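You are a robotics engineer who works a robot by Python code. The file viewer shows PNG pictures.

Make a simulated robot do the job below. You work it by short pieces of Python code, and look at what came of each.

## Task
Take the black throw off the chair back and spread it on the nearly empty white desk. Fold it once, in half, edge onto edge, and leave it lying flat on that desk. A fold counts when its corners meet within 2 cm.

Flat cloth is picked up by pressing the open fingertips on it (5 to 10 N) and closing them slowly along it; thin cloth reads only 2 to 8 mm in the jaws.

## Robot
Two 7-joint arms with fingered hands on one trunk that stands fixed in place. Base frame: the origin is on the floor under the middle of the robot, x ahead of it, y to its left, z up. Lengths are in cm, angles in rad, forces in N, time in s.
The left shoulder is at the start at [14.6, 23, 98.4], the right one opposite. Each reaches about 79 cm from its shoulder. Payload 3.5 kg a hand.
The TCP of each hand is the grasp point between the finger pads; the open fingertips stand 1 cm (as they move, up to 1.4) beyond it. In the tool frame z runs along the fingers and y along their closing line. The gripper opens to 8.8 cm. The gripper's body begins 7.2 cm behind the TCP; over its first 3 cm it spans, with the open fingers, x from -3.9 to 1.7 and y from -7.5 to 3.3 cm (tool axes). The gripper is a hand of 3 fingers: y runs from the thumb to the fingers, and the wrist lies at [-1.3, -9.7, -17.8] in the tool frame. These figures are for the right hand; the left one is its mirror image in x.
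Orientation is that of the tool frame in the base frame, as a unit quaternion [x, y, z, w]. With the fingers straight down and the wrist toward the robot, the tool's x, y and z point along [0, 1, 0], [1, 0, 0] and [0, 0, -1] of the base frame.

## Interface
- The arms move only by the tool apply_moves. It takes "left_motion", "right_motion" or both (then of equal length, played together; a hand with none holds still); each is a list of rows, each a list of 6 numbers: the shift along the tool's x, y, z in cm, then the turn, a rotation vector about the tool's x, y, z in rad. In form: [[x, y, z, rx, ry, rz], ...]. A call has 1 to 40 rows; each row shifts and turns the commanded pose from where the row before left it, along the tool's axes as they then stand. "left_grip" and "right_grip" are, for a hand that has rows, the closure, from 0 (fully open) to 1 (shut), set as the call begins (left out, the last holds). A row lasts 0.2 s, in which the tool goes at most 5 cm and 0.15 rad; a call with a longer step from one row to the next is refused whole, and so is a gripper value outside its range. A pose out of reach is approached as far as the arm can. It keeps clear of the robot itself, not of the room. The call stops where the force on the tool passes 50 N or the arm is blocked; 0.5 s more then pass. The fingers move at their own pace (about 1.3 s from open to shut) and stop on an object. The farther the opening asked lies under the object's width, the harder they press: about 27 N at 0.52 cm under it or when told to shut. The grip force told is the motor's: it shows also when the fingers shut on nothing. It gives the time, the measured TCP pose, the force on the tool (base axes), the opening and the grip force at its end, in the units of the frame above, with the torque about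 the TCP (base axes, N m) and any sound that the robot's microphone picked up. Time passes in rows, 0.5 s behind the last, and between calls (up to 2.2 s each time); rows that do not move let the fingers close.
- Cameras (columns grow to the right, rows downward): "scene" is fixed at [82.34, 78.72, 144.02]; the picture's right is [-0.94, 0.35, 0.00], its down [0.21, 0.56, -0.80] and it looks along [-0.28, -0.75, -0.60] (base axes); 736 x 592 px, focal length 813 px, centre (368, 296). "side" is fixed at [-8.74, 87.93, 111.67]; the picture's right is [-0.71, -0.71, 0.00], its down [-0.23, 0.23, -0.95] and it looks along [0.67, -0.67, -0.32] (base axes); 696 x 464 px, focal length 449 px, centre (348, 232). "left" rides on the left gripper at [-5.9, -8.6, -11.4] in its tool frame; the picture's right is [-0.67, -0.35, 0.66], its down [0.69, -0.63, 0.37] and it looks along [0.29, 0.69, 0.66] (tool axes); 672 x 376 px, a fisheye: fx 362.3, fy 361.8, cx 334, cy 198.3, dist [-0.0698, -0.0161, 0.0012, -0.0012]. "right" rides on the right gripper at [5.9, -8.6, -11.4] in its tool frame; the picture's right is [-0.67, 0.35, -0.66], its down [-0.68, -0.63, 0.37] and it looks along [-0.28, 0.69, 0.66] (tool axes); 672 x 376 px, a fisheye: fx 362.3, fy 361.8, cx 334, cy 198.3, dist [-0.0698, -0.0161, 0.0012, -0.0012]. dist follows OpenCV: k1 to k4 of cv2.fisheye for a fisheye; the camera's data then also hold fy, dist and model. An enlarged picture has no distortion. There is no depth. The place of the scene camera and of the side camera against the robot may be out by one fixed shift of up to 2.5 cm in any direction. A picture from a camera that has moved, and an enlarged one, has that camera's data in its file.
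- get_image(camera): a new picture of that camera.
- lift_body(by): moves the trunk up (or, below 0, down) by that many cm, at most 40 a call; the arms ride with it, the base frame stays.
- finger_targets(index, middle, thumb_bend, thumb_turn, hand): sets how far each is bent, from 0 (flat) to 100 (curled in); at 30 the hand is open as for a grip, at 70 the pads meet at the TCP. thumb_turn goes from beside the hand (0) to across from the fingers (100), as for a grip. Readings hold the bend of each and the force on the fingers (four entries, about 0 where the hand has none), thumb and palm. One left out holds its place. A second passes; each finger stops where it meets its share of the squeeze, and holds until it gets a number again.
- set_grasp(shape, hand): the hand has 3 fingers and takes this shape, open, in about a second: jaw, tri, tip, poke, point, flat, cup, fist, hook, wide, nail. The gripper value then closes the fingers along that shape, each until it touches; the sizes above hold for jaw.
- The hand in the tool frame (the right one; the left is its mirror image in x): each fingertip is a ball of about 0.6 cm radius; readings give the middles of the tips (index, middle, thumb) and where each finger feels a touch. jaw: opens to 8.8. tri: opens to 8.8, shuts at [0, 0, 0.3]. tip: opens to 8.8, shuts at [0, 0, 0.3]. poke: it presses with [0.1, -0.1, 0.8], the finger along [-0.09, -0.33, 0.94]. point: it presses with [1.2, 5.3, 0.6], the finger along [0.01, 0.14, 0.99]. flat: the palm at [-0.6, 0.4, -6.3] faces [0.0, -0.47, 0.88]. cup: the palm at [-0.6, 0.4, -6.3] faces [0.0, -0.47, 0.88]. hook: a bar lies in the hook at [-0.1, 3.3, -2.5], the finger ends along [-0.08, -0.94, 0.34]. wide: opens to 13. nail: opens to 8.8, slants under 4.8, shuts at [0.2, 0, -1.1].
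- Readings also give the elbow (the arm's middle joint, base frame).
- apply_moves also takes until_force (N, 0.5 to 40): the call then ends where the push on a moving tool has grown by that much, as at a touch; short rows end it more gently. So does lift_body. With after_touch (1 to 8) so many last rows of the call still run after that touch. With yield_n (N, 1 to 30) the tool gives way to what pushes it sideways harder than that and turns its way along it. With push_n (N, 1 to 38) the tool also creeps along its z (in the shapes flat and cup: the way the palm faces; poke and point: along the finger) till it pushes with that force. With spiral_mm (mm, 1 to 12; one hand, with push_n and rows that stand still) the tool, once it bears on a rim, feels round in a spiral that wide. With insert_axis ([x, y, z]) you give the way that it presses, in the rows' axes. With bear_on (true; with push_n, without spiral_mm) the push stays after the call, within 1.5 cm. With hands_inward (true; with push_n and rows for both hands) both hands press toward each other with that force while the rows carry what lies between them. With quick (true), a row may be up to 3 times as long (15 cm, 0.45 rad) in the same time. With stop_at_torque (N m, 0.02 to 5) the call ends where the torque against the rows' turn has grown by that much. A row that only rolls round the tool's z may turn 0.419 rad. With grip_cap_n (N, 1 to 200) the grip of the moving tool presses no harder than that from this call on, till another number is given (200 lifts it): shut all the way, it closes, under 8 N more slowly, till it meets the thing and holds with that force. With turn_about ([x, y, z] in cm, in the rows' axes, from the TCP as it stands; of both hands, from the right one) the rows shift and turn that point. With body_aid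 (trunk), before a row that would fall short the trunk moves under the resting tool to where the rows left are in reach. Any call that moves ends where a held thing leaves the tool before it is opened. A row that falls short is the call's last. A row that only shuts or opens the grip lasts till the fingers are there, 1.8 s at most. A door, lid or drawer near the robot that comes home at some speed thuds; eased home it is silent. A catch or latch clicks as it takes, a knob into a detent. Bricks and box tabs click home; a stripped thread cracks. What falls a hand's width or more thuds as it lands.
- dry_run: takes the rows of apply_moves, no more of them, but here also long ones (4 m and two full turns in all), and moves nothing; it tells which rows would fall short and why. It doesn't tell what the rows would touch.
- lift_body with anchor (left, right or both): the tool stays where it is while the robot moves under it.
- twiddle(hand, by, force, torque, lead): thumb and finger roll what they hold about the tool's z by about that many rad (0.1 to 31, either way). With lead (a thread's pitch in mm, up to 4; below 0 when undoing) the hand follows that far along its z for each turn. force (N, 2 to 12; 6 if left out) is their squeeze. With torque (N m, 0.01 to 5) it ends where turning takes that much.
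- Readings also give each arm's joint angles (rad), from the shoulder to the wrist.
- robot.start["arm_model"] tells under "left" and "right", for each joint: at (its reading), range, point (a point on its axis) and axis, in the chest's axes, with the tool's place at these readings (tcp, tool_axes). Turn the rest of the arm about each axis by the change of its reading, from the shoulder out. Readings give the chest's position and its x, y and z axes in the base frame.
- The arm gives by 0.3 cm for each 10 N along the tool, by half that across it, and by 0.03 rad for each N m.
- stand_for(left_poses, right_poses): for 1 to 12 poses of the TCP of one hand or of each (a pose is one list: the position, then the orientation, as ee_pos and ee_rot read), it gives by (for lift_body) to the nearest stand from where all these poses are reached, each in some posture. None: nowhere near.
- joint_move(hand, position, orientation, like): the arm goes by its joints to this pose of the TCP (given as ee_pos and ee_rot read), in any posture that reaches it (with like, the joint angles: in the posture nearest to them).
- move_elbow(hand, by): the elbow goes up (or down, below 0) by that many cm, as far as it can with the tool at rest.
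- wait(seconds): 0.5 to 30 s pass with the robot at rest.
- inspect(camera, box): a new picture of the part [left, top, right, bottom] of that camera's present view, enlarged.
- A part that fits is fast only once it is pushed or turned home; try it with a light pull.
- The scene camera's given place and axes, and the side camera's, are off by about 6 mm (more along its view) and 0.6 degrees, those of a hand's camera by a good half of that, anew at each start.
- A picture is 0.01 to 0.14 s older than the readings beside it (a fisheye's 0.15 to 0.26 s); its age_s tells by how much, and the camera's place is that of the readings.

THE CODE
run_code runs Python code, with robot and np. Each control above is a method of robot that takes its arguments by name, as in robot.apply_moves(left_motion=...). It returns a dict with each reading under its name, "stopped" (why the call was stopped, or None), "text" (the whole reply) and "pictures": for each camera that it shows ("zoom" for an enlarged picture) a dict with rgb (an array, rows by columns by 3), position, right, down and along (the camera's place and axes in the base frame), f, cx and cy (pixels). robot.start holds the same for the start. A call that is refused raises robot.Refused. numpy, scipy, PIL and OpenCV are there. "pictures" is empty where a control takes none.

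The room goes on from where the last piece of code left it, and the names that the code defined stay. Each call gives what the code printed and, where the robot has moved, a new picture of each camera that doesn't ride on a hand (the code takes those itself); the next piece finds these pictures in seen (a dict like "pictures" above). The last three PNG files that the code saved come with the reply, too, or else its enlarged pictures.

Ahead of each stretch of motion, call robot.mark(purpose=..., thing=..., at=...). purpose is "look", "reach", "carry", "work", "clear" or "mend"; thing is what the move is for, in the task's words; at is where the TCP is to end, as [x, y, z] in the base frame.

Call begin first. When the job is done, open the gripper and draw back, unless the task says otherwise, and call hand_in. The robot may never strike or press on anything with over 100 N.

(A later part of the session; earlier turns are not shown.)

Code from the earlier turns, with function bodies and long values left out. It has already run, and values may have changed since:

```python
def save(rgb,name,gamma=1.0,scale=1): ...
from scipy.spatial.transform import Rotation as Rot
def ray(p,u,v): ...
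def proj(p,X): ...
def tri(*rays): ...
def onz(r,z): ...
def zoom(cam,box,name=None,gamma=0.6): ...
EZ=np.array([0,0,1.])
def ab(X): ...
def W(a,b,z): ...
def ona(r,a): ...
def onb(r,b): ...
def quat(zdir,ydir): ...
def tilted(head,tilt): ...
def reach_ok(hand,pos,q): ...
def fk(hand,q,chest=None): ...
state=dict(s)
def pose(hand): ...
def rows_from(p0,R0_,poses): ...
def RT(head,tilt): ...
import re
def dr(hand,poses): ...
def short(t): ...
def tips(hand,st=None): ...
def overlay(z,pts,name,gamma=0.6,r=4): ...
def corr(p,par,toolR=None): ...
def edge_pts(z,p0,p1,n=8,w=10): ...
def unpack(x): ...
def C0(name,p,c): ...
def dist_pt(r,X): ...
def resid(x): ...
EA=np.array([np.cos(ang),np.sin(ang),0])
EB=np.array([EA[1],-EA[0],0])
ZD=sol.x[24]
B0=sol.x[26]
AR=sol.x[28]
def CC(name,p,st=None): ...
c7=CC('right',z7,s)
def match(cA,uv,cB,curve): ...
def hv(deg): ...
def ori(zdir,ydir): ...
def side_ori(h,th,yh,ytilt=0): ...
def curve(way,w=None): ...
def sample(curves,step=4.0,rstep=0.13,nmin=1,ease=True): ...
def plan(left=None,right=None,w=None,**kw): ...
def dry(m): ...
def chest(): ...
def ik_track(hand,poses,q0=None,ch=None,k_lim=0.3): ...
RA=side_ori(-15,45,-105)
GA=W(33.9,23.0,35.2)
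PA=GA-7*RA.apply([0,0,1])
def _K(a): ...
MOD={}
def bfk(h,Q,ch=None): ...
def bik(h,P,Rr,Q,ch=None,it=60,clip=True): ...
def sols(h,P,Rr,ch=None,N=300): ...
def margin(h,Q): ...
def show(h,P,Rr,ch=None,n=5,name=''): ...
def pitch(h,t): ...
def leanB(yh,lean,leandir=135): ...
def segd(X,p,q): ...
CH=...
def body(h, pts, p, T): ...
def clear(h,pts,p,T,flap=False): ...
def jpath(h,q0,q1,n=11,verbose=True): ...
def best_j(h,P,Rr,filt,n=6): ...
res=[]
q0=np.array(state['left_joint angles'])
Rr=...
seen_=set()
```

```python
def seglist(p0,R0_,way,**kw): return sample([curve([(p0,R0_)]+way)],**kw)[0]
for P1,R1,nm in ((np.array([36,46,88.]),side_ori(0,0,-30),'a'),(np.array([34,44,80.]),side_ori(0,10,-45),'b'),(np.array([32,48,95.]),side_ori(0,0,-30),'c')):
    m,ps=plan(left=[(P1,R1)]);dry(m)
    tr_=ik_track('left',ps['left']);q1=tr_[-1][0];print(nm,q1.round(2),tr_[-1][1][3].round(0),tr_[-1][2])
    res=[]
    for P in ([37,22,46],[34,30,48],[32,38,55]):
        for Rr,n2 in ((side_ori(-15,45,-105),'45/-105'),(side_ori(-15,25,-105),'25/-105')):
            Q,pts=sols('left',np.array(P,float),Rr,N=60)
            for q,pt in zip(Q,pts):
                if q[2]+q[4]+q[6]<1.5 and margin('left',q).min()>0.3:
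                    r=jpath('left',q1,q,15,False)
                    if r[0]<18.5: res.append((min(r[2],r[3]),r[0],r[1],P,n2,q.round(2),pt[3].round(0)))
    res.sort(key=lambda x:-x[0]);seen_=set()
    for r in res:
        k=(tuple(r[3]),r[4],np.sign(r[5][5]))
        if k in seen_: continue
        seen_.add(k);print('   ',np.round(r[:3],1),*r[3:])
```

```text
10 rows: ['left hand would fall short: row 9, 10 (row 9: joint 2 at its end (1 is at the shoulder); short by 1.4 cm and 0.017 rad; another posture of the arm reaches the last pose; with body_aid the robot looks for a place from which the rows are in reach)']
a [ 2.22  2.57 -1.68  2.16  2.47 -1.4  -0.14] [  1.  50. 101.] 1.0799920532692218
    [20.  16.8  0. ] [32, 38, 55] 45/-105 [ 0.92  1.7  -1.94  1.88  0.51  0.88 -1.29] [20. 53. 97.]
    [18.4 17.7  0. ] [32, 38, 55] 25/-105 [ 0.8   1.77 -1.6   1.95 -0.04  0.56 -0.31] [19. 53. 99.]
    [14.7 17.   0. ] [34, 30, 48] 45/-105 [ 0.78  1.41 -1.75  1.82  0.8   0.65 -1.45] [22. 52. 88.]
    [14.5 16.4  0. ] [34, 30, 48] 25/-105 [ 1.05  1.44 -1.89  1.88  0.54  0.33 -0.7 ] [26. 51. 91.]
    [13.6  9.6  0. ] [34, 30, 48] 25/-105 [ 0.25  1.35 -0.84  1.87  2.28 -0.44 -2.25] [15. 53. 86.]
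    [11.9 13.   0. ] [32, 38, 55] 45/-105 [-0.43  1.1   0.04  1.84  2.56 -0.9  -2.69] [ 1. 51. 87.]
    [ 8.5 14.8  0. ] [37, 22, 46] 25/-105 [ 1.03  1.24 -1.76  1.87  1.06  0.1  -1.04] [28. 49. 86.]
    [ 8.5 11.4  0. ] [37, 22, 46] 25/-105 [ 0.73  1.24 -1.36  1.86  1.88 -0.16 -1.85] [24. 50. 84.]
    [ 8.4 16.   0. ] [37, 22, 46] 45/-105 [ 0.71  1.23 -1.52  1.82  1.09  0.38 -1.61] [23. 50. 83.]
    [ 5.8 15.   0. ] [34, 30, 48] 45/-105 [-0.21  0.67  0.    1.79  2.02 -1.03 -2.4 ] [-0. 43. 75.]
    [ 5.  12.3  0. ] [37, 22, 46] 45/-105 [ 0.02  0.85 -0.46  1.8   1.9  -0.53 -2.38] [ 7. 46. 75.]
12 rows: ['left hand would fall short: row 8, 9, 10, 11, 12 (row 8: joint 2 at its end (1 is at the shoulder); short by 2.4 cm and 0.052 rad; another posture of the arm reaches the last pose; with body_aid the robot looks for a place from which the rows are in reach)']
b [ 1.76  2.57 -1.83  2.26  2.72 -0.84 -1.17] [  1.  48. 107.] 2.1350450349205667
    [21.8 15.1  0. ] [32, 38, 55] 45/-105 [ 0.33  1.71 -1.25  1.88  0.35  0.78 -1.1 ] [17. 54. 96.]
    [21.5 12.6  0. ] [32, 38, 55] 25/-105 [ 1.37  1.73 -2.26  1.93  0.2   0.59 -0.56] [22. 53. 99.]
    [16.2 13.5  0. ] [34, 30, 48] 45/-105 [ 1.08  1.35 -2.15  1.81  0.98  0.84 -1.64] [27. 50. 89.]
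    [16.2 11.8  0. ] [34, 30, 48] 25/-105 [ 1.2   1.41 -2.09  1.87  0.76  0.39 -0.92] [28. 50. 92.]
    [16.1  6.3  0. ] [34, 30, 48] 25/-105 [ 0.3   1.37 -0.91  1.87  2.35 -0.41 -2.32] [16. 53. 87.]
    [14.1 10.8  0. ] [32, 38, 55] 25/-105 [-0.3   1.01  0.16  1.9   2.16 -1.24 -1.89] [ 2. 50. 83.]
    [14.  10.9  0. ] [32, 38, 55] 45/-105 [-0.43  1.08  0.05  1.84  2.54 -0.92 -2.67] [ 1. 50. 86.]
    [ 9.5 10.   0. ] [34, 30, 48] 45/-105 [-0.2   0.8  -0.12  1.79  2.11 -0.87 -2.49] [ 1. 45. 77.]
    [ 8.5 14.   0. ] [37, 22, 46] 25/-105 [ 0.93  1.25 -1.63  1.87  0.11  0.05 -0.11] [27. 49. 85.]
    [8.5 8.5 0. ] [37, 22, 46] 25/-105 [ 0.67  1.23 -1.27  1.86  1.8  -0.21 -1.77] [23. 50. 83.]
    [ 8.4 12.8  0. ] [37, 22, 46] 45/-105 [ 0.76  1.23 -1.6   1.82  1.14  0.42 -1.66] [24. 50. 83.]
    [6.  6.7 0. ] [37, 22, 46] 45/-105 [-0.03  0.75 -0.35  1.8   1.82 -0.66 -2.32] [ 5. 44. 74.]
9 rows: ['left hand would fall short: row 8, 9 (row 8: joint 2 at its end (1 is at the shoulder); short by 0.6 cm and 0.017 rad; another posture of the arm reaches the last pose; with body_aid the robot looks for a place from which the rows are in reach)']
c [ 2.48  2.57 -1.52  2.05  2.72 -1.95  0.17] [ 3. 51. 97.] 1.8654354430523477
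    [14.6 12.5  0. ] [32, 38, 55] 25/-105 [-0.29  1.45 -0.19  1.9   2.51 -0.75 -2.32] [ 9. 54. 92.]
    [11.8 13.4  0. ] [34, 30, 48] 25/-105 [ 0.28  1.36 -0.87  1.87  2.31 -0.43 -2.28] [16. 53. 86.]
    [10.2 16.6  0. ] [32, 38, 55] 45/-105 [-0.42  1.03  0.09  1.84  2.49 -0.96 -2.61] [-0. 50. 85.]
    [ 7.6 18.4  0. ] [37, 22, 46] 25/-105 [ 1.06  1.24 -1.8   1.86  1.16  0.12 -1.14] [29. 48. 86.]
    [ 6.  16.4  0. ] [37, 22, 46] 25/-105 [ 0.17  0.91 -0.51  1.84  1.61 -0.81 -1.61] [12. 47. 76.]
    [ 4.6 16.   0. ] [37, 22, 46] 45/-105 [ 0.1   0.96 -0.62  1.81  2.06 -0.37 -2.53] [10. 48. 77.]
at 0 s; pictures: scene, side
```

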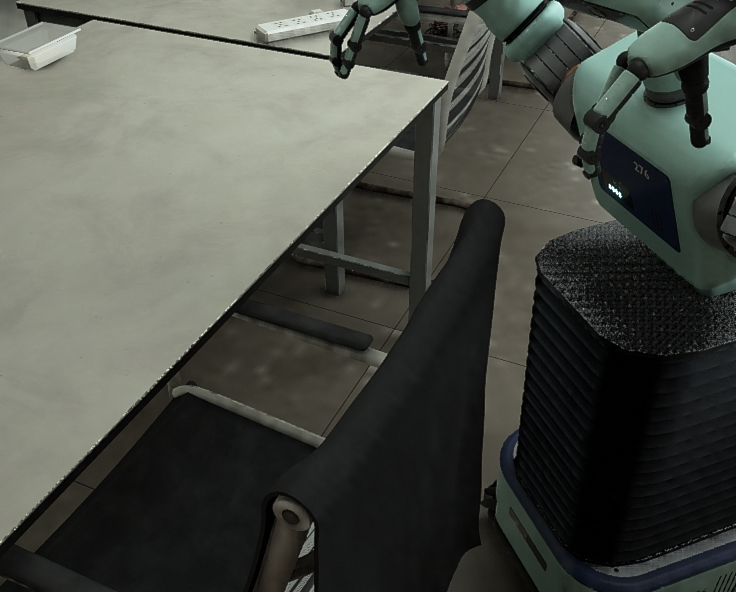

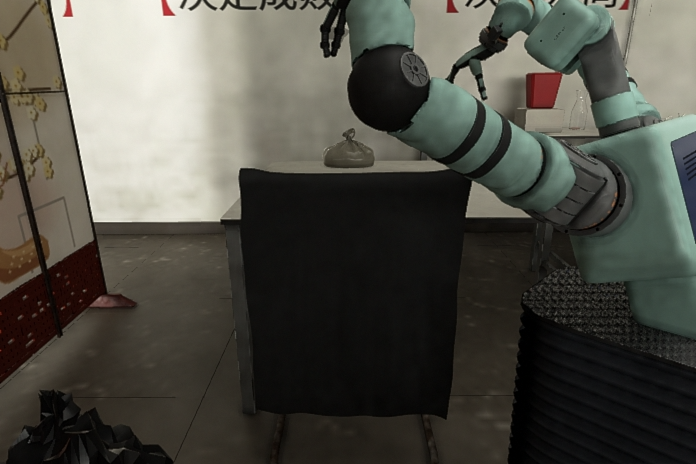

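```python
def track(h,poses,q0=None,ch=None):
    q=np.array(state[h+'_joint angles'] if q0 is None else q0,float)[None];out=[];rg=MOD[h]['rg']
    for P,Rr in poses:
        Q,pts,e,er=bik(h,P,Rr,q,ch,it=8);q=Q
        out.append((Q[0].copy(),pts[0],e[0],er[0]))
    return out
def sim(h,q0,way,every=4,ch=None,w=None):
    p,T,_,_=bfk(h,np.array(q0,float),ch)
    ps=sample([curve([(p[0],Rot.from_matrix(T[0]))]+way,w)],step=2.5,rstep=0.08)[0]
    tr_=track(h,ps,q0,ch)
    for i,((P,Rr),(q,pts,e,er)) in enumerate(zip(ps,tr_)):
        if i%every==every-1 or i==len(ps)-1:
            c=clear(h,pts,P,Rr.as_matrix())
            print(h[0],ab(P),'elb',ab(pts[3]).round(0),'wr',ab(pts[5]).round(0),q.round(2),'m%.2f e%.1f'%(margin(h,q).min(),e),'ch',c['chair'],c['ci'],'dk',c['desk'],c['di'],'fl',c['flap'])
    return tr_[-1][0]
for q0 in ([0.8,1.3,-1.6,1.85,0.6,0.5,-1.2],[0.3,1.37,-0.91,1.87,2.35,-0.41,-2.32]):
    Q,_,e,_=bik('left',np.array([35,28,47.]),side_ori(-15,35,-105),np.array([q0]));print(Q.round(2),e)
    q=sim('left',Q[0],[(PA,RA),(GA,RA)])
    q=sim('left',q,[(np.array([42,20,55.]),side_ori(-15,20,-95)),(np.array([47,27,85.]),side_ori(-15,0,-80)),(np.array([51,27,108.]),pitch(-65,15)),(W(48,45,120),pitch(-45,45)),(W(42,55,122),pitch(-40,55)),(W(34,66,103),pitch(-40,40))])
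    print()
```

```text
[[ 0.8   1.39 -1.64  1.85  0.73  0.36 -1.08]] [0.]
l [38.1 11.5 45.7] elb [ 47. -22.  80.] wr [42. -2. 60.] [ 0.42  1.13 -1.12  1.9   1.01 -0.03 -1.39] m0.61 e0.0 ch 18.3 16 dk 50.7 16 fl 7.6
l [32.6 17.3 42.2] elb [ 40. -21.  72.] wr [35.  3. 56.] [ 0.3   0.78 -0.95  1.75  0.86 -0.17 -1.45] m0.76 e0.0 ch 13.9 16 dk 47.6 16 fl 3.1
l [32.2 20.9 37.6] elb [ 40. -15.  70.] wr [35.  6. 51.] [ 0.47  0.66 -1.12  1.47  0.86  0.03 -1.5 ] m1.04 e0.0 ch 13.3 16 dk 47.6 15 fl 2.3
l [33.9 23.  35.2] elb [ 42. -10.  70.] wr [36.  8. 49.] [ 0.64  0.61 -1.31  1.28  0.87  0.19 -1.43] m1.01 e0.0 ch 13.0 15 dk 47.5 15 fl 0.9
l [36.3 21.  39.1] elb [ 45. -14.  72.] wr [39.  7. 54.] [ 0.59  0.77 -1.2   1.53  0.98 -0.02 -1.37] m0.99 e0.0 ch 11.6 16 dk 46.2 15 fl -0.6
l [38.8 18.9 43.7] elb [ 47. -17.  76.] wr [42.  6. 59.] [ 0.57  0.94 -1.11  1.73  1.09 -0.19 -1.24] m0.78 e0.0 ch 11.3 16 dk 44.9 15 fl -0.1
l [41.4 17.1 48.8] elb [ 50. -18.  80.] wr [46.  5. 65.] [ 0.63  1.12 -1.09  1.91  1.25 -0.31 -1.11] m0.60 e0.0 ch 12.8 16 dk 43.7 15 fl 1.6
l [43.7 15.7 54.6] elb [ 53. -19.  86.] wr [49.  5. 71.] [ 0.74  1.32 -1.1   2.05  1.53 -0.4  -1.05] m0.47 e0.0 ch 14.2 16 dk 42.5 15 fl 2.8
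l [45.9 14.7 61.1] elb [ 54. -20.  92.] wr [51.  5. 78.] [ 0.83  1.5  -1.04  2.16  1.78 -0.5  -0.99] m0.36 e0.0 ch 15.4 16 dk 41.5 16 fl 3.6
l [48.3 14.  68.2] elb [ 53. -21.  98.] wr [54.  5. 86.] [ 0.93  1.67 -0.96  2.21  2.11 -0.65 -0.96] m0.31 e0.0 ch 12.8 9 dk 41.1 16 fl 4.1
l [50.5 13.7 75.9] elb [ 52. -22. 102.] wr [57.  6. 93.] [ 1.06  1.79 -0.87  2.17  2.41 -0.89 -0.84] m0.34 e0.0 ch 9.6 12 dk 41.1 16 fl 4.2
l [52.2 14.1 83.8] elb [ 52. -21. 103.] wr [ 59.   7. 102.] [ 1.24  1.81 -0.79  2.07  2.62 -1.21 -0.58] m0.25 e0.0 ch 5.2 15 dk 41.7 16 fl 3.6
l [53.1 15.  92.6] elb [ 52. -21. 105.] wr [ 60.   6. 110.] [ 1.39  1.83 -0.71  1.96  2.78 -1.37 -0.4 ] m0.08 e0.0 ch 1.9 16 dk 43.8 16 fl 2.4
l [ 54.   15.9 101.7] elb [ 53. -20. 105.] wr [ 60.   5. 118.] [ 1.57  1.77 -0.64  1.8   2.86 -1.55 -0.15] m0.00 e0.0 ch 8.0 16 dk 47.8 16 fl 8.4
l [ 55.2  17.2 108.3] elb [ 54. -17. 106.] wr [ 61.   4. 123.] [ 1.73  1.68 -0.61  1.65  2.84 -1.64  0.04] m0.02 e0.0 ch 14.7 16 dk 51.3 16 fl 15.2
l [ 55.2  21.9 112.6] elb [ 55. -14. 106.] wr [ 60.   7. 125.] [ 1.83  1.56 -0.61  1.59  2.65 -1.51  0.13] m0.21 e0.0 ch 17.1 17 dk 51.8 16 fl 17.5
l [ 53.4  30.2 115.9] elb [ 56.  -8. 106.] wr [ 57.  13. 126.] [ 1.96  1.36 -0.67  1.56  2.33 -1.3   0.27] m0.53 e0.0 ch 19.0 17 dk 50.5 16 fl 19.6
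l [ 50.5  39.1 118.5] elb [ 55.  -1. 108.] wr [ 53.  20. 126.] [ 2.07  1.15 -0.77  1.51  1.97 -1.09  0.43] m0.89 e0.0 ch 21.3 6 dk 47.9 17 fl 21.6
l [ 47.3  46.4 120.4] elb [ 53.   4. 108.] wr [ 48.  27. 126.] [ 2.15  0.96 -0.85  1.44  1.61 -0.93  0.64] m0.81 e0.0 ch 18.1 5 dk 45.8 17 fl 18.4
l [ 43.4  52.8 121.8] elb [ 50.  10. 109.] wr [ 43.  33. 125.] [ 2.22  0.76 -0.91  1.31  1.28 -0.83  0.83] m0.75 e0.0 ch 15.4 4 dk 44.9 17 fl 15.7
l [ 40.4  57.3 121.4] elb [ 47.  14. 110.] wr [ 40.  37. 124.] [ 2.27  0.6  -0.95  1.16  1.18 -0.82  0.88] m0.70 e0.0 ch 13.6 4 dk 43.7 17 fl 13.9
l [ 38.   60.8 118.1] elb [ 44.  16. 109.] wr [ 38.  41. 123.] [ 2.29  0.47 -0.98  1.02  1.18 -0.81  0.85] m0.68 e0.0 ch 11.9 4 dk 40.3 17 fl 12.3
l [ 36.   63.5 112.7] elb [ 42.  18. 107.] wr [ 36.  44. 118.] [ 2.26  0.37 -1.03  0.96  1.14 -0.8   0.88] m0.71 e0.0 ch 9.4 4 dk 35.1 17 fl 9.9
l [ 34.6  65.4 106.3] elb [ 41.  20. 105.] wr [ 34.  46. 113.] [ 2.19  0.3  -1.07  0.94  1.06 -0.77  0.94] m0.70 e0.0 ch 6.4 4 dk 28.9 17 fl 6.9
l [ 34.  66. 103.] elb [ 41.  20. 103.] wr [ 34.  47. 110.] [ 2.15  0.27 -1.09  0.95  1.01 -0.76  0.97] m0.67 e0.0 ch 4.8 4 dk 25.7 17 fl 5.3

[[ 0.16  1.23 -0.75  1.83  2.37 -0.38 -2.57]] [0.]
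l [38.1 11.5 45.7] elb [ 48. -22.  80.] wr [42. -2. 60.] [ 0.48  1.15 -1.19  1.9   2.09  0.03 -2.48] m0.53 e0.0 ch 18.3 16 dk 50.7 16 fl 7.6
l [32.6 17.3 42.2] elb [ 46. -16.  75.] wr [35.  3. 56.] [ 0.6   0.9  -1.38  1.76  2.04  0.25 -2.59] m0.41 e0.0 ch 13.9 16 dk 47.6 16 fl 3.1
l [32.2 20.9 37.6] elb [ 38. -16.  69.] wr [35.  6. 51.] [ 0.38  0.61 -0.99  1.47  1.76 -0.1  -2.45] m0.55 e0.0 ch 13.3 16 dk 47.6 15 fl 2.3
l [33.9 23.  35.2] elb [ 35. -14.  67.] wr [36.  8. 49.] [ 0.36  0.44 -0.77  1.27  1.9  -0.32 -2.63] m0.37 e0.0 ch 13.0 15 dk 47.5 15 fl 0.9
l [36.3 21.  39.1] elb [ 43. -15.  72.] wr [39.  7. 54.] [ 0.53  0.75 -1.1   1.52  1.46 -0.09 -1.87] m0.99 e0.0 ch 11.6 16 dk 46.2 15 fl -0.6
l [38.8 18.9 43.7] elb [ 44. -19.  74.] wr [42.  6. 59.] [ 0.43  0.85 -0.88  1.73  1.3  -0.37 -1.5 ] m0.78 e0.0 ch 11.3 16 dk 44.9 15 fl -0.1
l [41.4 17.1 48.8] elb [ 47. -20.  77.] wr [46.  5. 65.] [ 0.43  1.01 -0.8   1.9   1.37 -0.52 -1.25] m0.61 e0.0 ch 12.8 16 dk 43.7 15 fl 1.6
l [43.7 15.7 54.6] elb [ 50. -21.  82.] wr [49.  5. 71.] [ 0.5   1.2  -0.75  2.04  1.56 -0.64 -1.07] m0.48 e0.0 ch 14.2 16 dk 42.5 15 fl 2.8
l [45.9 14.7 61.1] elb [ 52. -22.  88.] wr [51.  5. 78.] [ 0.55  1.38 -0.68  2.15  1.75 -0.71 -0.93] m0.37 e0.0 ch 15.4 16 dk 41.5 16 fl 3.6
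l [48.3 14.  68.2] elb [ 53. -22.  94.] wr [54.  5. 86.] [ 0.63  1.58 -0.58  2.19  2.04 -0.8  -0.85] m0.32 e0.0 ch 12.8 9 dk 41.1 16 fl 4.1
l [50.5 13.7 75.9] elb [ 52. -22.  99.] wr [57.  6. 93.] [ 0.75  1.72 -0.5   2.16  2.36 -0.98 -0.75] m0.36 e0.0 ch 9.6 12 dk 41.1 16 fl 4.2
l [52.2 14.1 83.8] elb [ 53. -21. 101.] wr [ 59.   7. 102.] [ 0.97  1.75 -0.47  2.06  2.58 -1.28 -0.5 ] m0.28 e0.0 ch 5.2 15 dk 41.7 16 fl 3.6
l [53.1 15.  92.6] elb [ 52. -21. 103.] wr [ 60.   6. 110.] [ 1.14  1.77 -0.41  1.95  2.75 -1.43 -0.33] m0.11 e0.0 ch 1.9 16 dk 43.8 16 fl 2.4
l [ 54.   15.9 101.7] elb [ 53. -19. 104.] wr [ 60.   5. 118.] [ 1.39  1.71 -0.4   1.79  2.83 -1.61 -0.07] m0.03 e0.0 ch 8.0 16 dk 47.8 16 fl 8.4
l [ 55.2  17.2 108.3] elb [ 54. -16. 104.] wr [ 61.   4. 123.] [ 1.61  1.62 -0.43  1.64  2.8  -1.71  0.12] m0.06 e0.0 ch 14.7 16 dk 51.3 16 fl 15.2
l [ 55.2  21.9 112.6] elb [ 56. -13. 104.] wr [ 60.   7. 125.] [ 1.74  1.5  -0.45  1.59  2.61 -1.59  0.21] m0.26 e0.0 ch 17.1 17 dk 51.8 16 fl 17.5
l [ 53.4  30.2 115.9] elb [ 56.  -6. 105.] wr [ 57.  13. 126.] [ 1.89  1.3  -0.53  1.56  2.28 -1.4   0.33] m0.58 e0.0 ch 19.0 17 dk 50.5 16 fl 19.6
l [ 50.5  39.1 118.5] elb [ 55.   0. 106.] wr [ 53.  20. 126.] [ 2.    1.09 -0.63  1.5   1.92 -1.19  0.47] m0.95 e0.0 ch 19.5 5 dk 47.9 17 fl 20.0
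l [ 47.3  46.4 120.4] elb [ 53.   6. 107.] wr [ 48.  27. 126.] [ 2.08  0.9  -0.71  1.43  1.57 -1.03  0.64] m0.88 e0.0 ch 16.3 5 dk 45.8 17 fl 16.6
l [ 43.4  52.8 121.8] elb [ 50.  11. 107.] wr [ 43.  33. 125.] [ 2.15  0.71 -0.77  1.31  1.25 -0.92  0.79] m0.81 e0.0 ch 13.2 4 dk 44.9 17 fl 13.5
l [ 40.4  57.3 121.4] elb [ 46.  15. 108.] wr [ 40.  37. 124.] [ 2.21  0.55 -0.81  1.15  1.14 -0.89  0.83] m0.75 e0.0 ch 11.7 4 dk 43.7 17 fl 12.0
l [ 38.   60.8 118.1] elb [ 44.  17. 108.] wr [ 38.  41. 123.] [ 2.24  0.43 -0.85  1.02  1.13 -0.88  0.81] m0.73 e0.0 ch 10.2 4 dk 40.3 17 fl 10.6
l [ 36.   63.5 112.7] elb [ 42.  19. 106.] wr [ 36.  44. 118.] [ 2.21  0.34 -0.9   0.96  1.08 -0.86  0.84] m0.74 e0.0 ch 7.8 4 dk 35.1 17 fl 8.3
l [ 34.6  65.4 106.3] elb [ 41.  20. 103.] wr [ 34.  46. 113.] [ 2.14  0.27 -0.95  0.94  1.01 -0.83  0.89] m0.67 e0.0 ch 4.9 4 dk 28.9 17 fl 5.4
l [ 34.  66. 103.] elb [ 41.  21. 102.] wr [ 34.  47. 110.] [ 2.1   0.24 -0.97  0.94  0.96 -0.82  0.91] m0.64 e0.0 ch 3.3 4 dk 25.7 17 fl 3.8
at 0 s; pictures: none, as the robot has not moved
```

```python
def upd(r,verbose=True):
    for k,v in r.items():
        if k not in('pictures','text'): state[k]=v
    if verbose:
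        print('stopped:',r.get('stopped'),'t',r.get('time_s'))
        for h in('left','right'):
            if h+'_ee_pos' in r: print(h,ab(r[h+'_ee_pos']),'F',r.get(h+'_ft_force'),'w',r.get(h+'_grip_width'),'gf',r.get(h+'_grip_force'),'q',np.round(r.get(h+'_joint angles'),2),'elb',ab(r.get(h+'_elbow')))
        extra=[l for l in r['text'].split('\n') if not re.match(r'(left_|right_|time_s|chest|trunk travel)',l)]
        if extra: print(extra)
    return r
def fl(x): return [float(v) for v in x]
RB=leanB(40,22,130);PB=W(26,42,80)
Q,pts,e,er=bik('right',PB,RB,np.array([[1.53,1.41,-1.04,2.2,1.87,-0.95,0.85]]));print(Q.round(2),e)
print(jpath('right',state['right_joint angles'],Q[0]))
robot.mark(purpose='reach',thing='black throw',at=fl(PB))
r=upd(robot.joint_move(hand='right',position=fl(PB),orientation=fl(RB.as_quat()),like=fl(Q[0])))
print(r['text'])
def img(cam,name=None,gamma=0.6,scale=1.5):
    p=robot.get_image(camera=cam)['pictures'][cam]
    save(p['rgb'],name or cam+'.png',gamma,scale); return CC(cam,p)
def look(cam,X,size,name,gamma=0.55,base=None):
    p=base or robot.get_image(camera=cam)['pictures'][cam]
    u,v=proj(CC(cam,p),X);H,Wd=p['rgb'].shape[:2]
    hw=size/2;hh=hw*(H/Wd if cam in('scene','side') else 1)
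    u=np.clip(u,hw,Wd-hw);v=np.clip(v,min(hh,H/2),max(H-hh,H/2))
    z=zoom(cam,[int(u-hw),int(max(0,v-hh)),int(u+hw),int(min(H,v+hh))],name,gamma);return CC(cam,z)
r1=img('right');r2=look('right',W(31,34,69),110,'r2.png')
```

```text
[[ 1.47  1.42 -1.05  2.23  1.81 -0.9   0.83]] [0.]
   [ 49.  -8. 109.] [ 28.6  40.3 108.8] elb [ 32. -36. 119.] wr [ 39.  -9. 126.] dev 0.0 {'chair': np.float64(17.8), 'ci': 17, 'desk': np.float64(36.3), 'di': 0, 'flap': np.float64(21.0)}
   [ 46.  -4. 105.] [ 29.5  35.  105. ] elb [ 34. -38. 117.] wr [ 41. -11. 124.] dev 5.7 {'chair': np.float64(13.2), 'ci': 16, 'desk': np.float64(35.2), 'di': 0, 'flap': np.float64(16.0)}
   [ 42.   0. 104.] [ 30.   29.6 104.4] elb [ 35. -39. 114.] wr [ 43. -12. 120.] dev 11.0 {'chair': np.float64(7.4), 'ci': 16, 'desk': np.float64(33.7), 'di': 1, 'flap': np.float64(10.9)}
   [ 41.   3. 107.] [ 31.   26.3 106.7] elb [ 36. -40. 112.] wr [ 45. -13. 117.] dev 14.3 {'chair': np.float64(6.5), 'ci': 16, 'desk': np.float64(32.1), 'di': 2, 'flap': np.float64(8.8)}
   [ 42.   5. 110.] [ 33.   26.6 109.9] elb [ 36. -41. 110.] wr [ 46. -15. 114.] dev 14.4 {'chair': np.float64(8.8), 'ci': 15, 'desk': np.float64(30.3), 'di': 2, 'flap': np.float64(11.1)}
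   [ 47.   4. 111.] [ 35.9  30.4 111.4] elb [ 36. -43. 107.] wr [ 47. -16. 111.] dev 12.6 {'chair': np.float64(10.9), 'ci': 15, 'desk': np.float64(28.3), 'di': 3, 'flap': np.float64(13.2)}
   [ 53.   2. 109.] [ 38.5  36.1 109.2] elb [ 36. -44. 105.] wr [ 47. -18. 108.] dev 10.7 {'chair': np.float64(12.6), 'ci': 15, 'desk': np.float64(26.3), 'di': 3, 'flap': np.float64(15.1)}
   [ 57.  -2. 103.] [ 39.4  41.6 103.1] elb [ 35. -45. 103.] wr [ 47. -19. 105.] dev 11.3 {'chair': np.float64(13.3), 'ci': 15, 'desk': np.float64(24.5), 'di': 4, 'flap': np.float64(16.3)}
   [58. -5. 95.] [37.5 44.8 94.7] elb [ 34. -46. 101.] wr [ 47. -21. 102.] dev 10.8 {'chair': np.float64(13.9), 'ci': 15, 'desk': np.float64(21.5), 'di': 17, 'flap': np.float64(17.5)}
   [55. -8. 86.] [32.8 44.8 86.2] elb [ 33. -47.  99.] wr [ 47. -22.  99.] dev 7.0 {'chair': np.float64(13.8), 'ci': 16, 'desk': np.float64(16.9), 'di': 17, 'flap': np.float64(19.2)}
   [ 48. -11.  80.] [26. 42. 80.] elb [ 32. -48.  98.] wr [ 46. -23.  96.] dev 0.0 {'chair': np.float64(9.8), 'ci': 16, 'desk': np.float64(16.8), 'di': 12, 'flap': np.float64(18.1)}
(np.float64(14.431784631095468), np.float64(0.0), np.float64(6.5), np.float64(8.8), np.float64(16.8))
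stopped: None t 4.5
left [ 55.5   8.  116.6] F [0.2, 0.5, -0.1] w 8.78 gf 0.0 q [ 2.44  1.66 -0.91  1.7   2.88 -2.67  1.78] elb [ 51.4 -17.  111.5]
right [25.9 42.  80. ] F [0.4, 0.5, -0.1] w 8.76 gf 0.0 q [ 1.46  1.44 -1.03  2.25  1.82 -0.9   0.84] elb [-12.1  56.3  97.9]
time_s: 4.5
left_ee_pos: [44.83, 33.66, 116.6]
left_ee_rot: [0.707, 0.708, -0.001, 0.0]
left_ft_force: [0.2, 0.5, -0.1]
left_torque: [0.02, 0.03, 0.01]
left_grip_width: 8.78
left_grip_force: 0.0
left_shape: jaw
left_bend: [30.0, 30.0, 30.0, 97.0]
left_finger forces: [0.0, 0.0, 0.0, 0.1, 0.0, 0.0]
left_fingertips: [[-0.5, 4.93, 0.2], [0.91, 4.97, 0.31], [0.03, -5.03, 0.17]]
left_joint angles: [2.443, 1.662, -0.908, 1.696, 2.875, -2.67, 1.782]
left_elbow: [24.27, 48.35, 111.49]
right_ee_pos: [47.99, -11.35, 79.98]
right_ee_rot: [0.415, 0.889, 0.081, -0.174]
right_ft_force: [0.4, 0.5, -0.1]
right_torque: [-0.04, 0.02, -0.02]
right_grip_width: 8.76
right_grip_force: 0.0
right_shape: jaw
right_bend: [30.0, 30.0, 30.0, 97.0]
right_finger forces: [0.1, 0.0, 0.0, 0.1, 0.0, 0.0]
right_fingertips: [[0.54, 4.89, 0.25], [-0.9, 5.0, 0.32], [-0.03, -5.01, 0.04]]
right_joint angles: [1.463, 1.435, -1.03, 2.246, 1.815, -0.901, 0.838]
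right_elbow: [31.37, -48.34, 97.92]
trunk travel left (down, up): [-6.9, 38.5]
chest position: [8.81, 0.1, 97.19]
chest axes: [[0.9235, -0.0001, -0.3835], [0.0, 1.0, -0.0003], [0.3835, 0.0002, 0.9235]]
at 4 s; pictures: scene, side, right.png, r2.png
```

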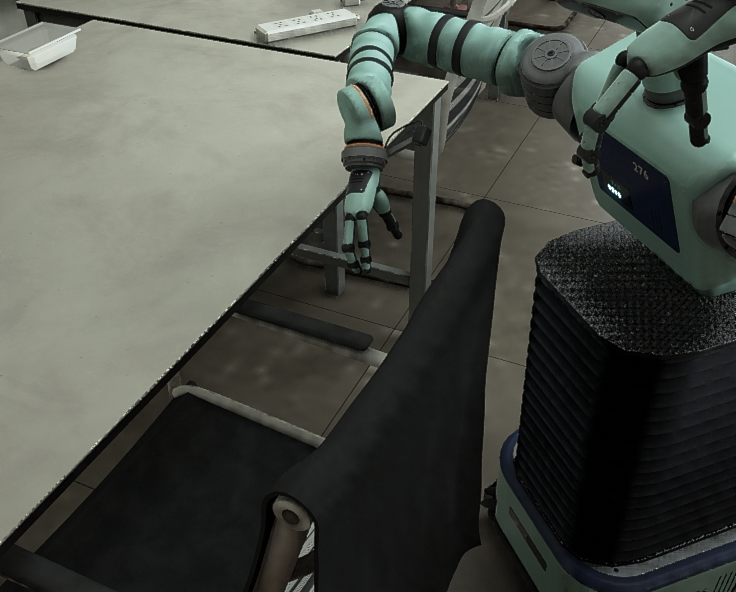

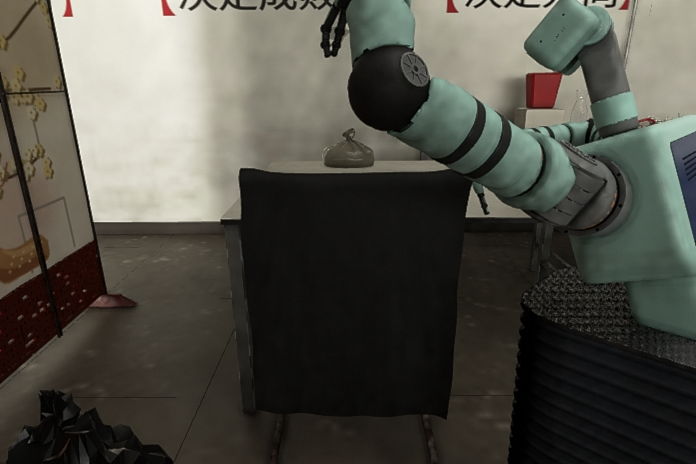

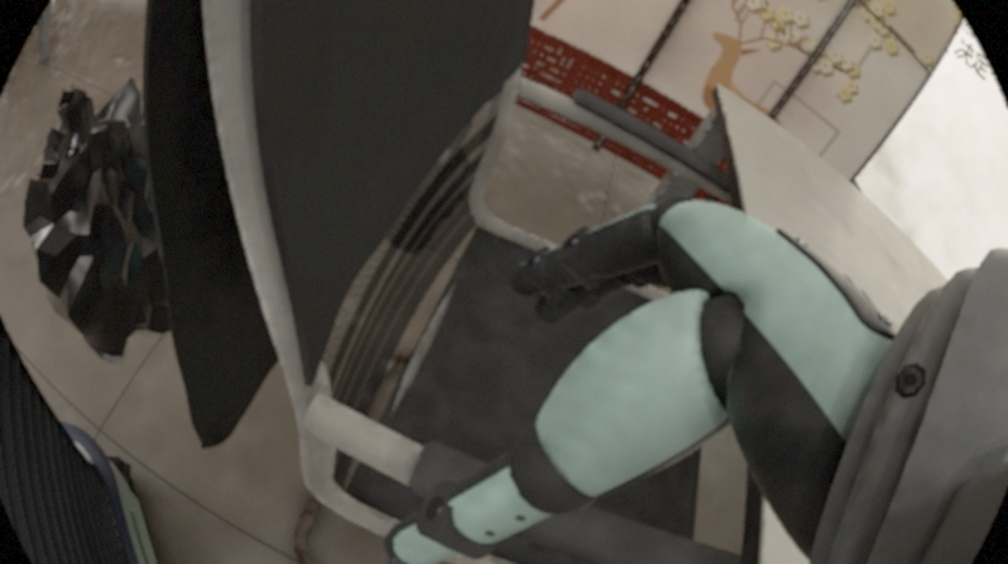

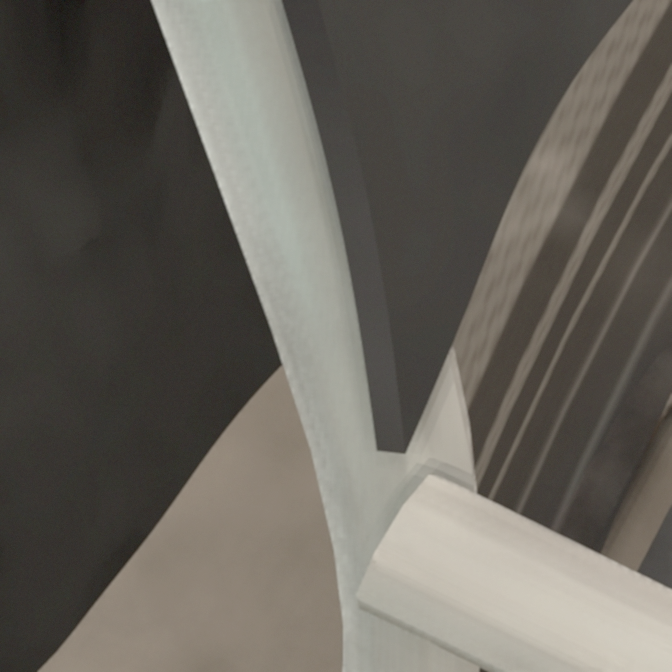

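```python
def T2(*a):
    X,e=tri(*a);return ab(X),e
print('B top',T2(ray(r2,407,453),ray(c7,447,355)),'B under',T2(ray(r2,377,451),ray(c7,428,365)))
print('armrest end',T2(ray(r2,358,596),ray(c7,426,412)),T2(ray(r2,430,476),ray(c7,450,340)))
edge7=[(447,355),(400,325),(350,305),(300,297),(230,292),(150,277),(60,255),(0,243)]
for uv in [(400,400),(385,300),(366,200),(343,100),(317,0)]:
    X,e=match(r2,uv,c7,edge7);print('edge',uv,ab(X),e)
hem7=[(447,355),(425,250),(400,150),(380,50),(372,0)]
for uv in [(430,400),(455,345),(490,250),(520,170),(580,70)]:
    X,e=match(r2,uv,c7,hem7);print('hem',uv,ab(X),e)
print('cam',ab(r2['position']),r2['f'])
for q in [(345,600),(325,490),(283,365),(220,190),(150,0),(455,348),(473,480)]:
    print(q,[ab(ona(ray(r2,*q),a)) for a in (30.5,31.5,32.5,33.5)])
r3=look('right',W(31,31,78),200,'r3.png')
r4=look('right',W(36,33,70),120,'r4.png')
```

```text
B top (array([30.1, 35.3, 67.4]), [0.08, 0.08]) B under (array([30. , 34.9, 67.4]), [0.14, 0.14])
armrest end (array([29.2, 35.3, 63.9]), [0.1, 0.1]) (array([30.5, 35.5, 66.2]), [0.01, 0.01])
edge (400, 400) [30.9 34.6 67.3] 0.0
edge (385, 300) [30.9 34.1 69.7] 0.0
edge (366, 200) [31.1 33.6 71.6] 0.0
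edge (343, 100) [31.1 33.1 73.5] 0.0
edge (317, 0) [31.1 32.6 75.2] 0.0
hem (430, 400) [30.6 35.2 68.2] 0.01
hem (455, 345) [31.7 35.  68. ] 0.0
hem (490, 250) [33.4 34.6 68.3] 0.0
hem (520, 170) [34.9 34.4 68.5] 0.0
hem (580, 70) [36.9 34.2 68.8] 0.15
cam [17.6 39.7 92.7] 1751.0
(345, 600) [array([30.5, 34.4, 60.3]), array([31.5, 34. , 57.8]), array([32.5, 33.6, 55.2]), array([33.5, 33.2, 52.7])]
(325, 490) [array([30.5, 33.8, 64.1]), array([31.5, 33.4, 61.9]), array([32.5, 32.9, 59.7]), array([33.5, 32.4, 57.4])]
(283, 365) [array([30.5, 32.9, 67.5]), array([31.5, 32.4, 65.5]), array([32.5, 31.9, 63.5]), array([33.5, 31.3, 61.6])]
(220, 190) [array([30.5, 31.8, 71.2]), array([31.5, 31.2, 69.6]), array([32.5, 30.6, 67.9]), array([33.5, 30. , 66.2])]
(150, 0) [array([30.5, 30.9, 74.5]), array([31.5, 30.2, 73.1]), array([32.5, 29.5, 71.7]), array([33.5, 28.8, 70.3])]
(455, 348) [array([30.5, 35.4, 70.1]), array([31.5, 35.1, 68.3]), array([32.5, 34.8, 66.6]), array([33.5, 34.4, 64.8])]
(473, 480) [array([30.5, 36.1, 66.6]), array([31.5, 35.9, 64.6]), array([32.5, 35.6, 62.6]), array([33.5, 35.3, 60.6])]
at 4 s; pictures: r3.png, r4.png
```

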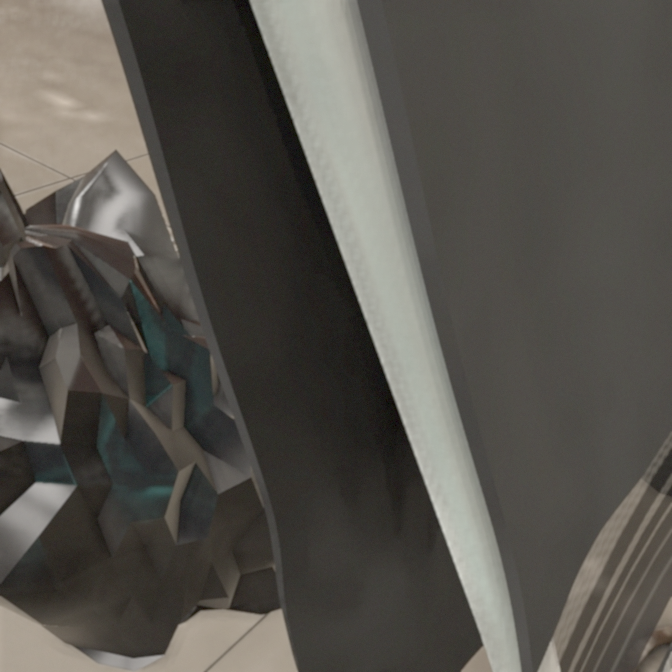

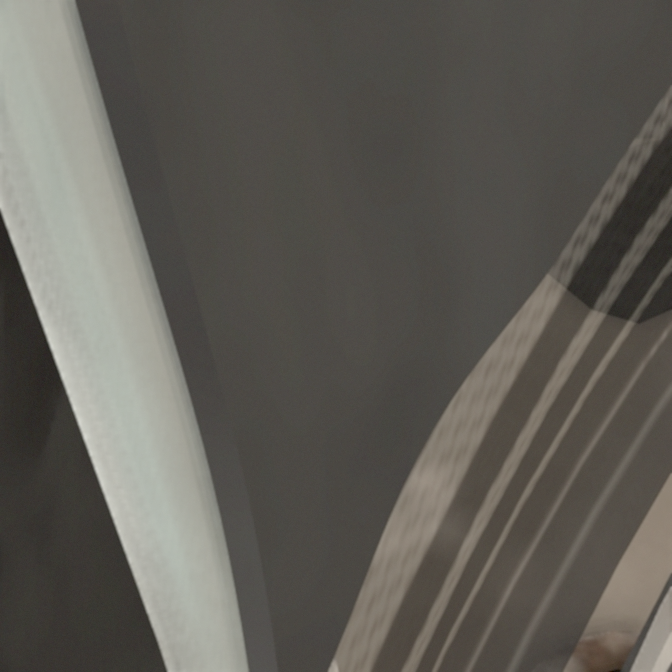

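```python
def run(m,verbose=True,**kw):
    n=len(next(iter(m.values())));r=None
    for i in range(0,n,40):
        r=robot.apply_moves(**{k:v[i:i+40] for k,v in m.items()},**kw)
        upd(r,verbose and (i+40>=n or r['stopped'] is not None))
        if r['stopped']: break
    return r
def fingers(h):
    print(h,'tips',[ab(t) for t in tips(h)],'ff',state.get(h+'_finger forces'),'bend',state.get(h+'_bend'))
RB=leanB(45,35,135);NB=W(0.1,0.96,0.27);NB/=np.linalg.norm(NB);GB=W(35.3,34.9,71.1)
m,ps=plan(right=[(W(32.5,39,74.5),leanB(44,31,134)),(GB+1.3*NB,RB)],step=2.5);dry(m)
print([clear('right',pts,P,Rr.as_matrix()) for (P,Rr),(q,pts,e,er) in zip(ps['right'],track('right',ps['right']))][-3:])
robot.mark(purpose='reach',thing='black throw',at=fl(GB))
r=run(m,right_grip=0.38);fingers('right')
r1=img('right');r2=look('right',GB,150,'r2.png')
```

```text
7 rows: ['every row is in reach']
[{'chair': np.float64(5.4), 'ci': 17, 'desk': np.float64(12.1), 'di': 5, 'flap': np.float64(13.8)}, {'chair': np.float64(3.7), 'ci': 17, 'desk': np.float64(11.1), 'di': 5, 'flap': np.float64(12.7)}, {'chair': np.float64(2.4), 'ci': 17, 'desk': np.float64(10.3), 'di': 5, 'flap': np.float64(11.7)}]
stopped: None t 6.4
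left [ 55.6   8.  116.7] F [-0.2, 0.4, -0.1] w 8.78 gf 0.1 q [ 2.44  1.66 -0.91  1.7   2.88 -2.67  1.78] elb [ 51.4 -17.  111.5]
right [35.6 36.1 71.5] F [0.2, -0.1, -0.5] w 5.45 gf 0.1 q [ 1.38  0.97 -1.12  1.88  1.78 -0.8   0.68] elb [-1.8 55.8 88.5]
["right joints allow a turn about the tool's z of: [2.269, -1.571]"]
right tips [array([39. , 35.4, 71.4]), array([39. , 36.7, 70.7]), array([32.4, 35.9, 71.2])] ff [0.1, 0.0, 0.1, 0.1, 0.0, 0.0] bend [45.0, 45.0, 46.0, 99.0]
at 6 s; pictures: scene, side, right.png, r2.png
```

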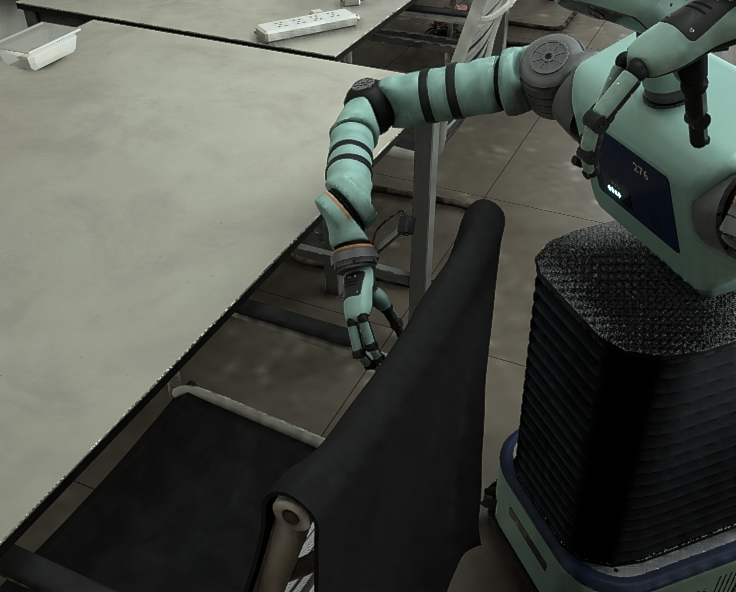

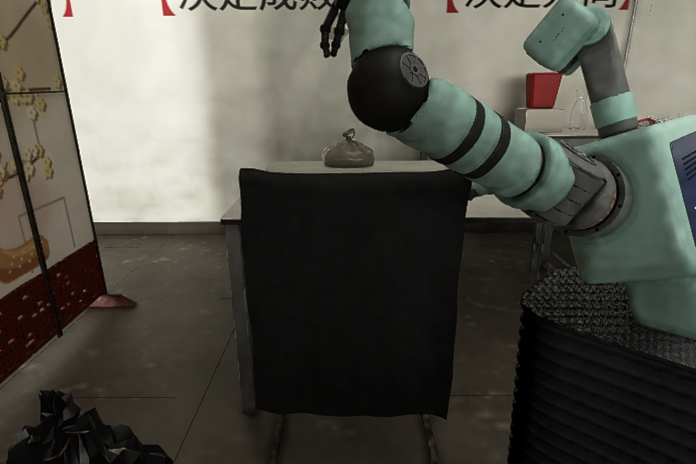

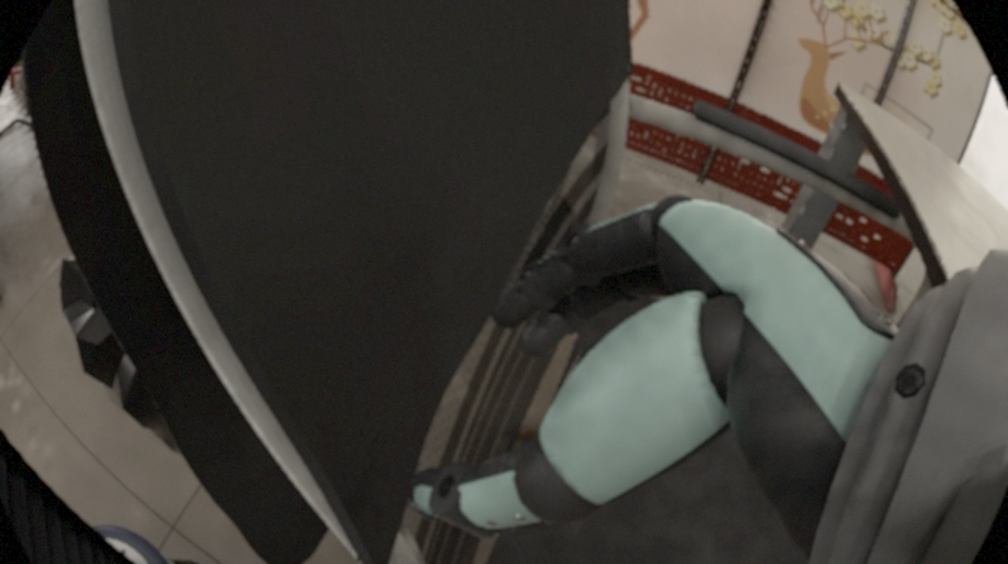

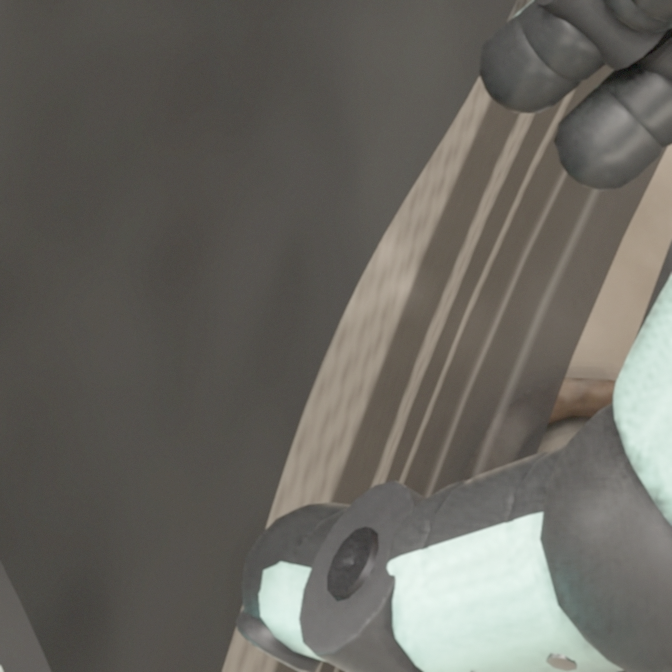

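```python
def lin(h,d,n):
    p,Rr=pose(h);v=Rr.inv().apply(np.array(d,float)/n);return [fl(np.r_[v,0,0,0]) for i in range(n)]
r=upd(robot.apply_moves(right_motion=lin('right',-2.5*NB,10),until_force=4));fingers('right');print(r['text'])
r1=img('right');r2=look('right',tips('right').mean(0),170,'r2.png')
```

```text
stopped: stopped in row 10 (right hand): the force on the tool changed by as much as was asked; the commanded pose now lies on the row's line, as far along as the tool got t 9.1
left [ 55.6   8.  116.7] F [-0.1, -0.2, -0.5] w 8.78 gf 0.1 q [ 2.44  1.66 -0.91  1.7   2.88 -2.67  1.78] elb [ 51.4 -17.  111.5]
right [35.3 34.1 70.9] F [1.1, -1.7, -0.1] w 5.49 gf 0.1 q [ 1.38  0.95 -1.14  1.92  1.68 -0.78  0.77] elb [-1.4 55.7 87.8]
["right joints allow a turn about the tool's z of: [2.269, -1.745]", "stopped in row 10 (right hand): the force on the tool changed by as much as was asked; the commanded pose now lies on the row's line, as far along as the tool got"]
right tips [array([38.7, 33.4, 70.8]), array([38.6, 34.7, 70.1]), array([31.8, 34. , 70.6])] ff [0.0, 0.0, 0.0, 0.0, 0.0, 0.0] bend [45.0, 45.0, 46.0, 100.0]
time_s: 9.1
left_ee_pos: [44.94, 33.72, 116.66]
left_ee_rot: [0.707, 0.708, -0.001, 0.0]
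left_ft_force: [-0.1, -0.2, -0.5]
left_torque: [-0.01, -0.01, 0.0]
left_grip_width: 8.78
left_grip_force: 0.1
left_shape: jaw
left_bend: [30.0, 30.0, 30.0, 97.0]
left_finger forces: [0.0, 0.0, 0.1, 0.1, 0.0, 0.0]
left_fingertips: [[-0.5, 4.93, 0.2], [0.91, 4.97, 0.31], [0.03, -5.03, 0.17]]
left_joint angles: [2.443, 1.662, -0.906, 1.695, 2.875, -2.67, 1.782]
left_elbow: [24.27, 48.35, 111.49]
right_ee_pos: [49.1, 0.89, 70.89]
right_ee_rot: [0.364, 0.882, 0.113, -0.278]
right_ft_force: [1.1, -1.7, -0.1]
right_torque: [-0.01, 0.02, 0.08]
right_grip_width: 5.49
right_grip_force: 0.1
right_shape: jaw
right_bend: [45.0, 45.0, 46.0, 100.0]
right_finger forces: [0.0, 0.0, 0.0, 0.0, 0.0, 0.0]
right_fingertips: [[0.53, 3.36, 0.44], [-0.94, 3.34, 0.3], [-0.06, -3.53, 0.27]]
right_joint angles: [1.375, 0.949, -1.138, 1.925, 1.677, -0.785, 0.768]
right_elbow: [38.43, -40.3, 87.8]
right joints allow a turn about the tool's z of: [2.269, -1.745]
trunk travel left (down, up): [-6.9, 38.6]
chest position: [8.85, 0.11, 97.18]
chest axes: [[0.9233, -0.0001, -0.384], [0.0, 1.0, -0.0004], [0.384, 0.0004, 0.9233]]
stopped in row 10 (right hand): the force on the tool changed by as much as was asked; the commanded pose now lies on the row's line, as far along as the tool got
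at 9 s; pictures: scene, side, right.png, r2.png
```

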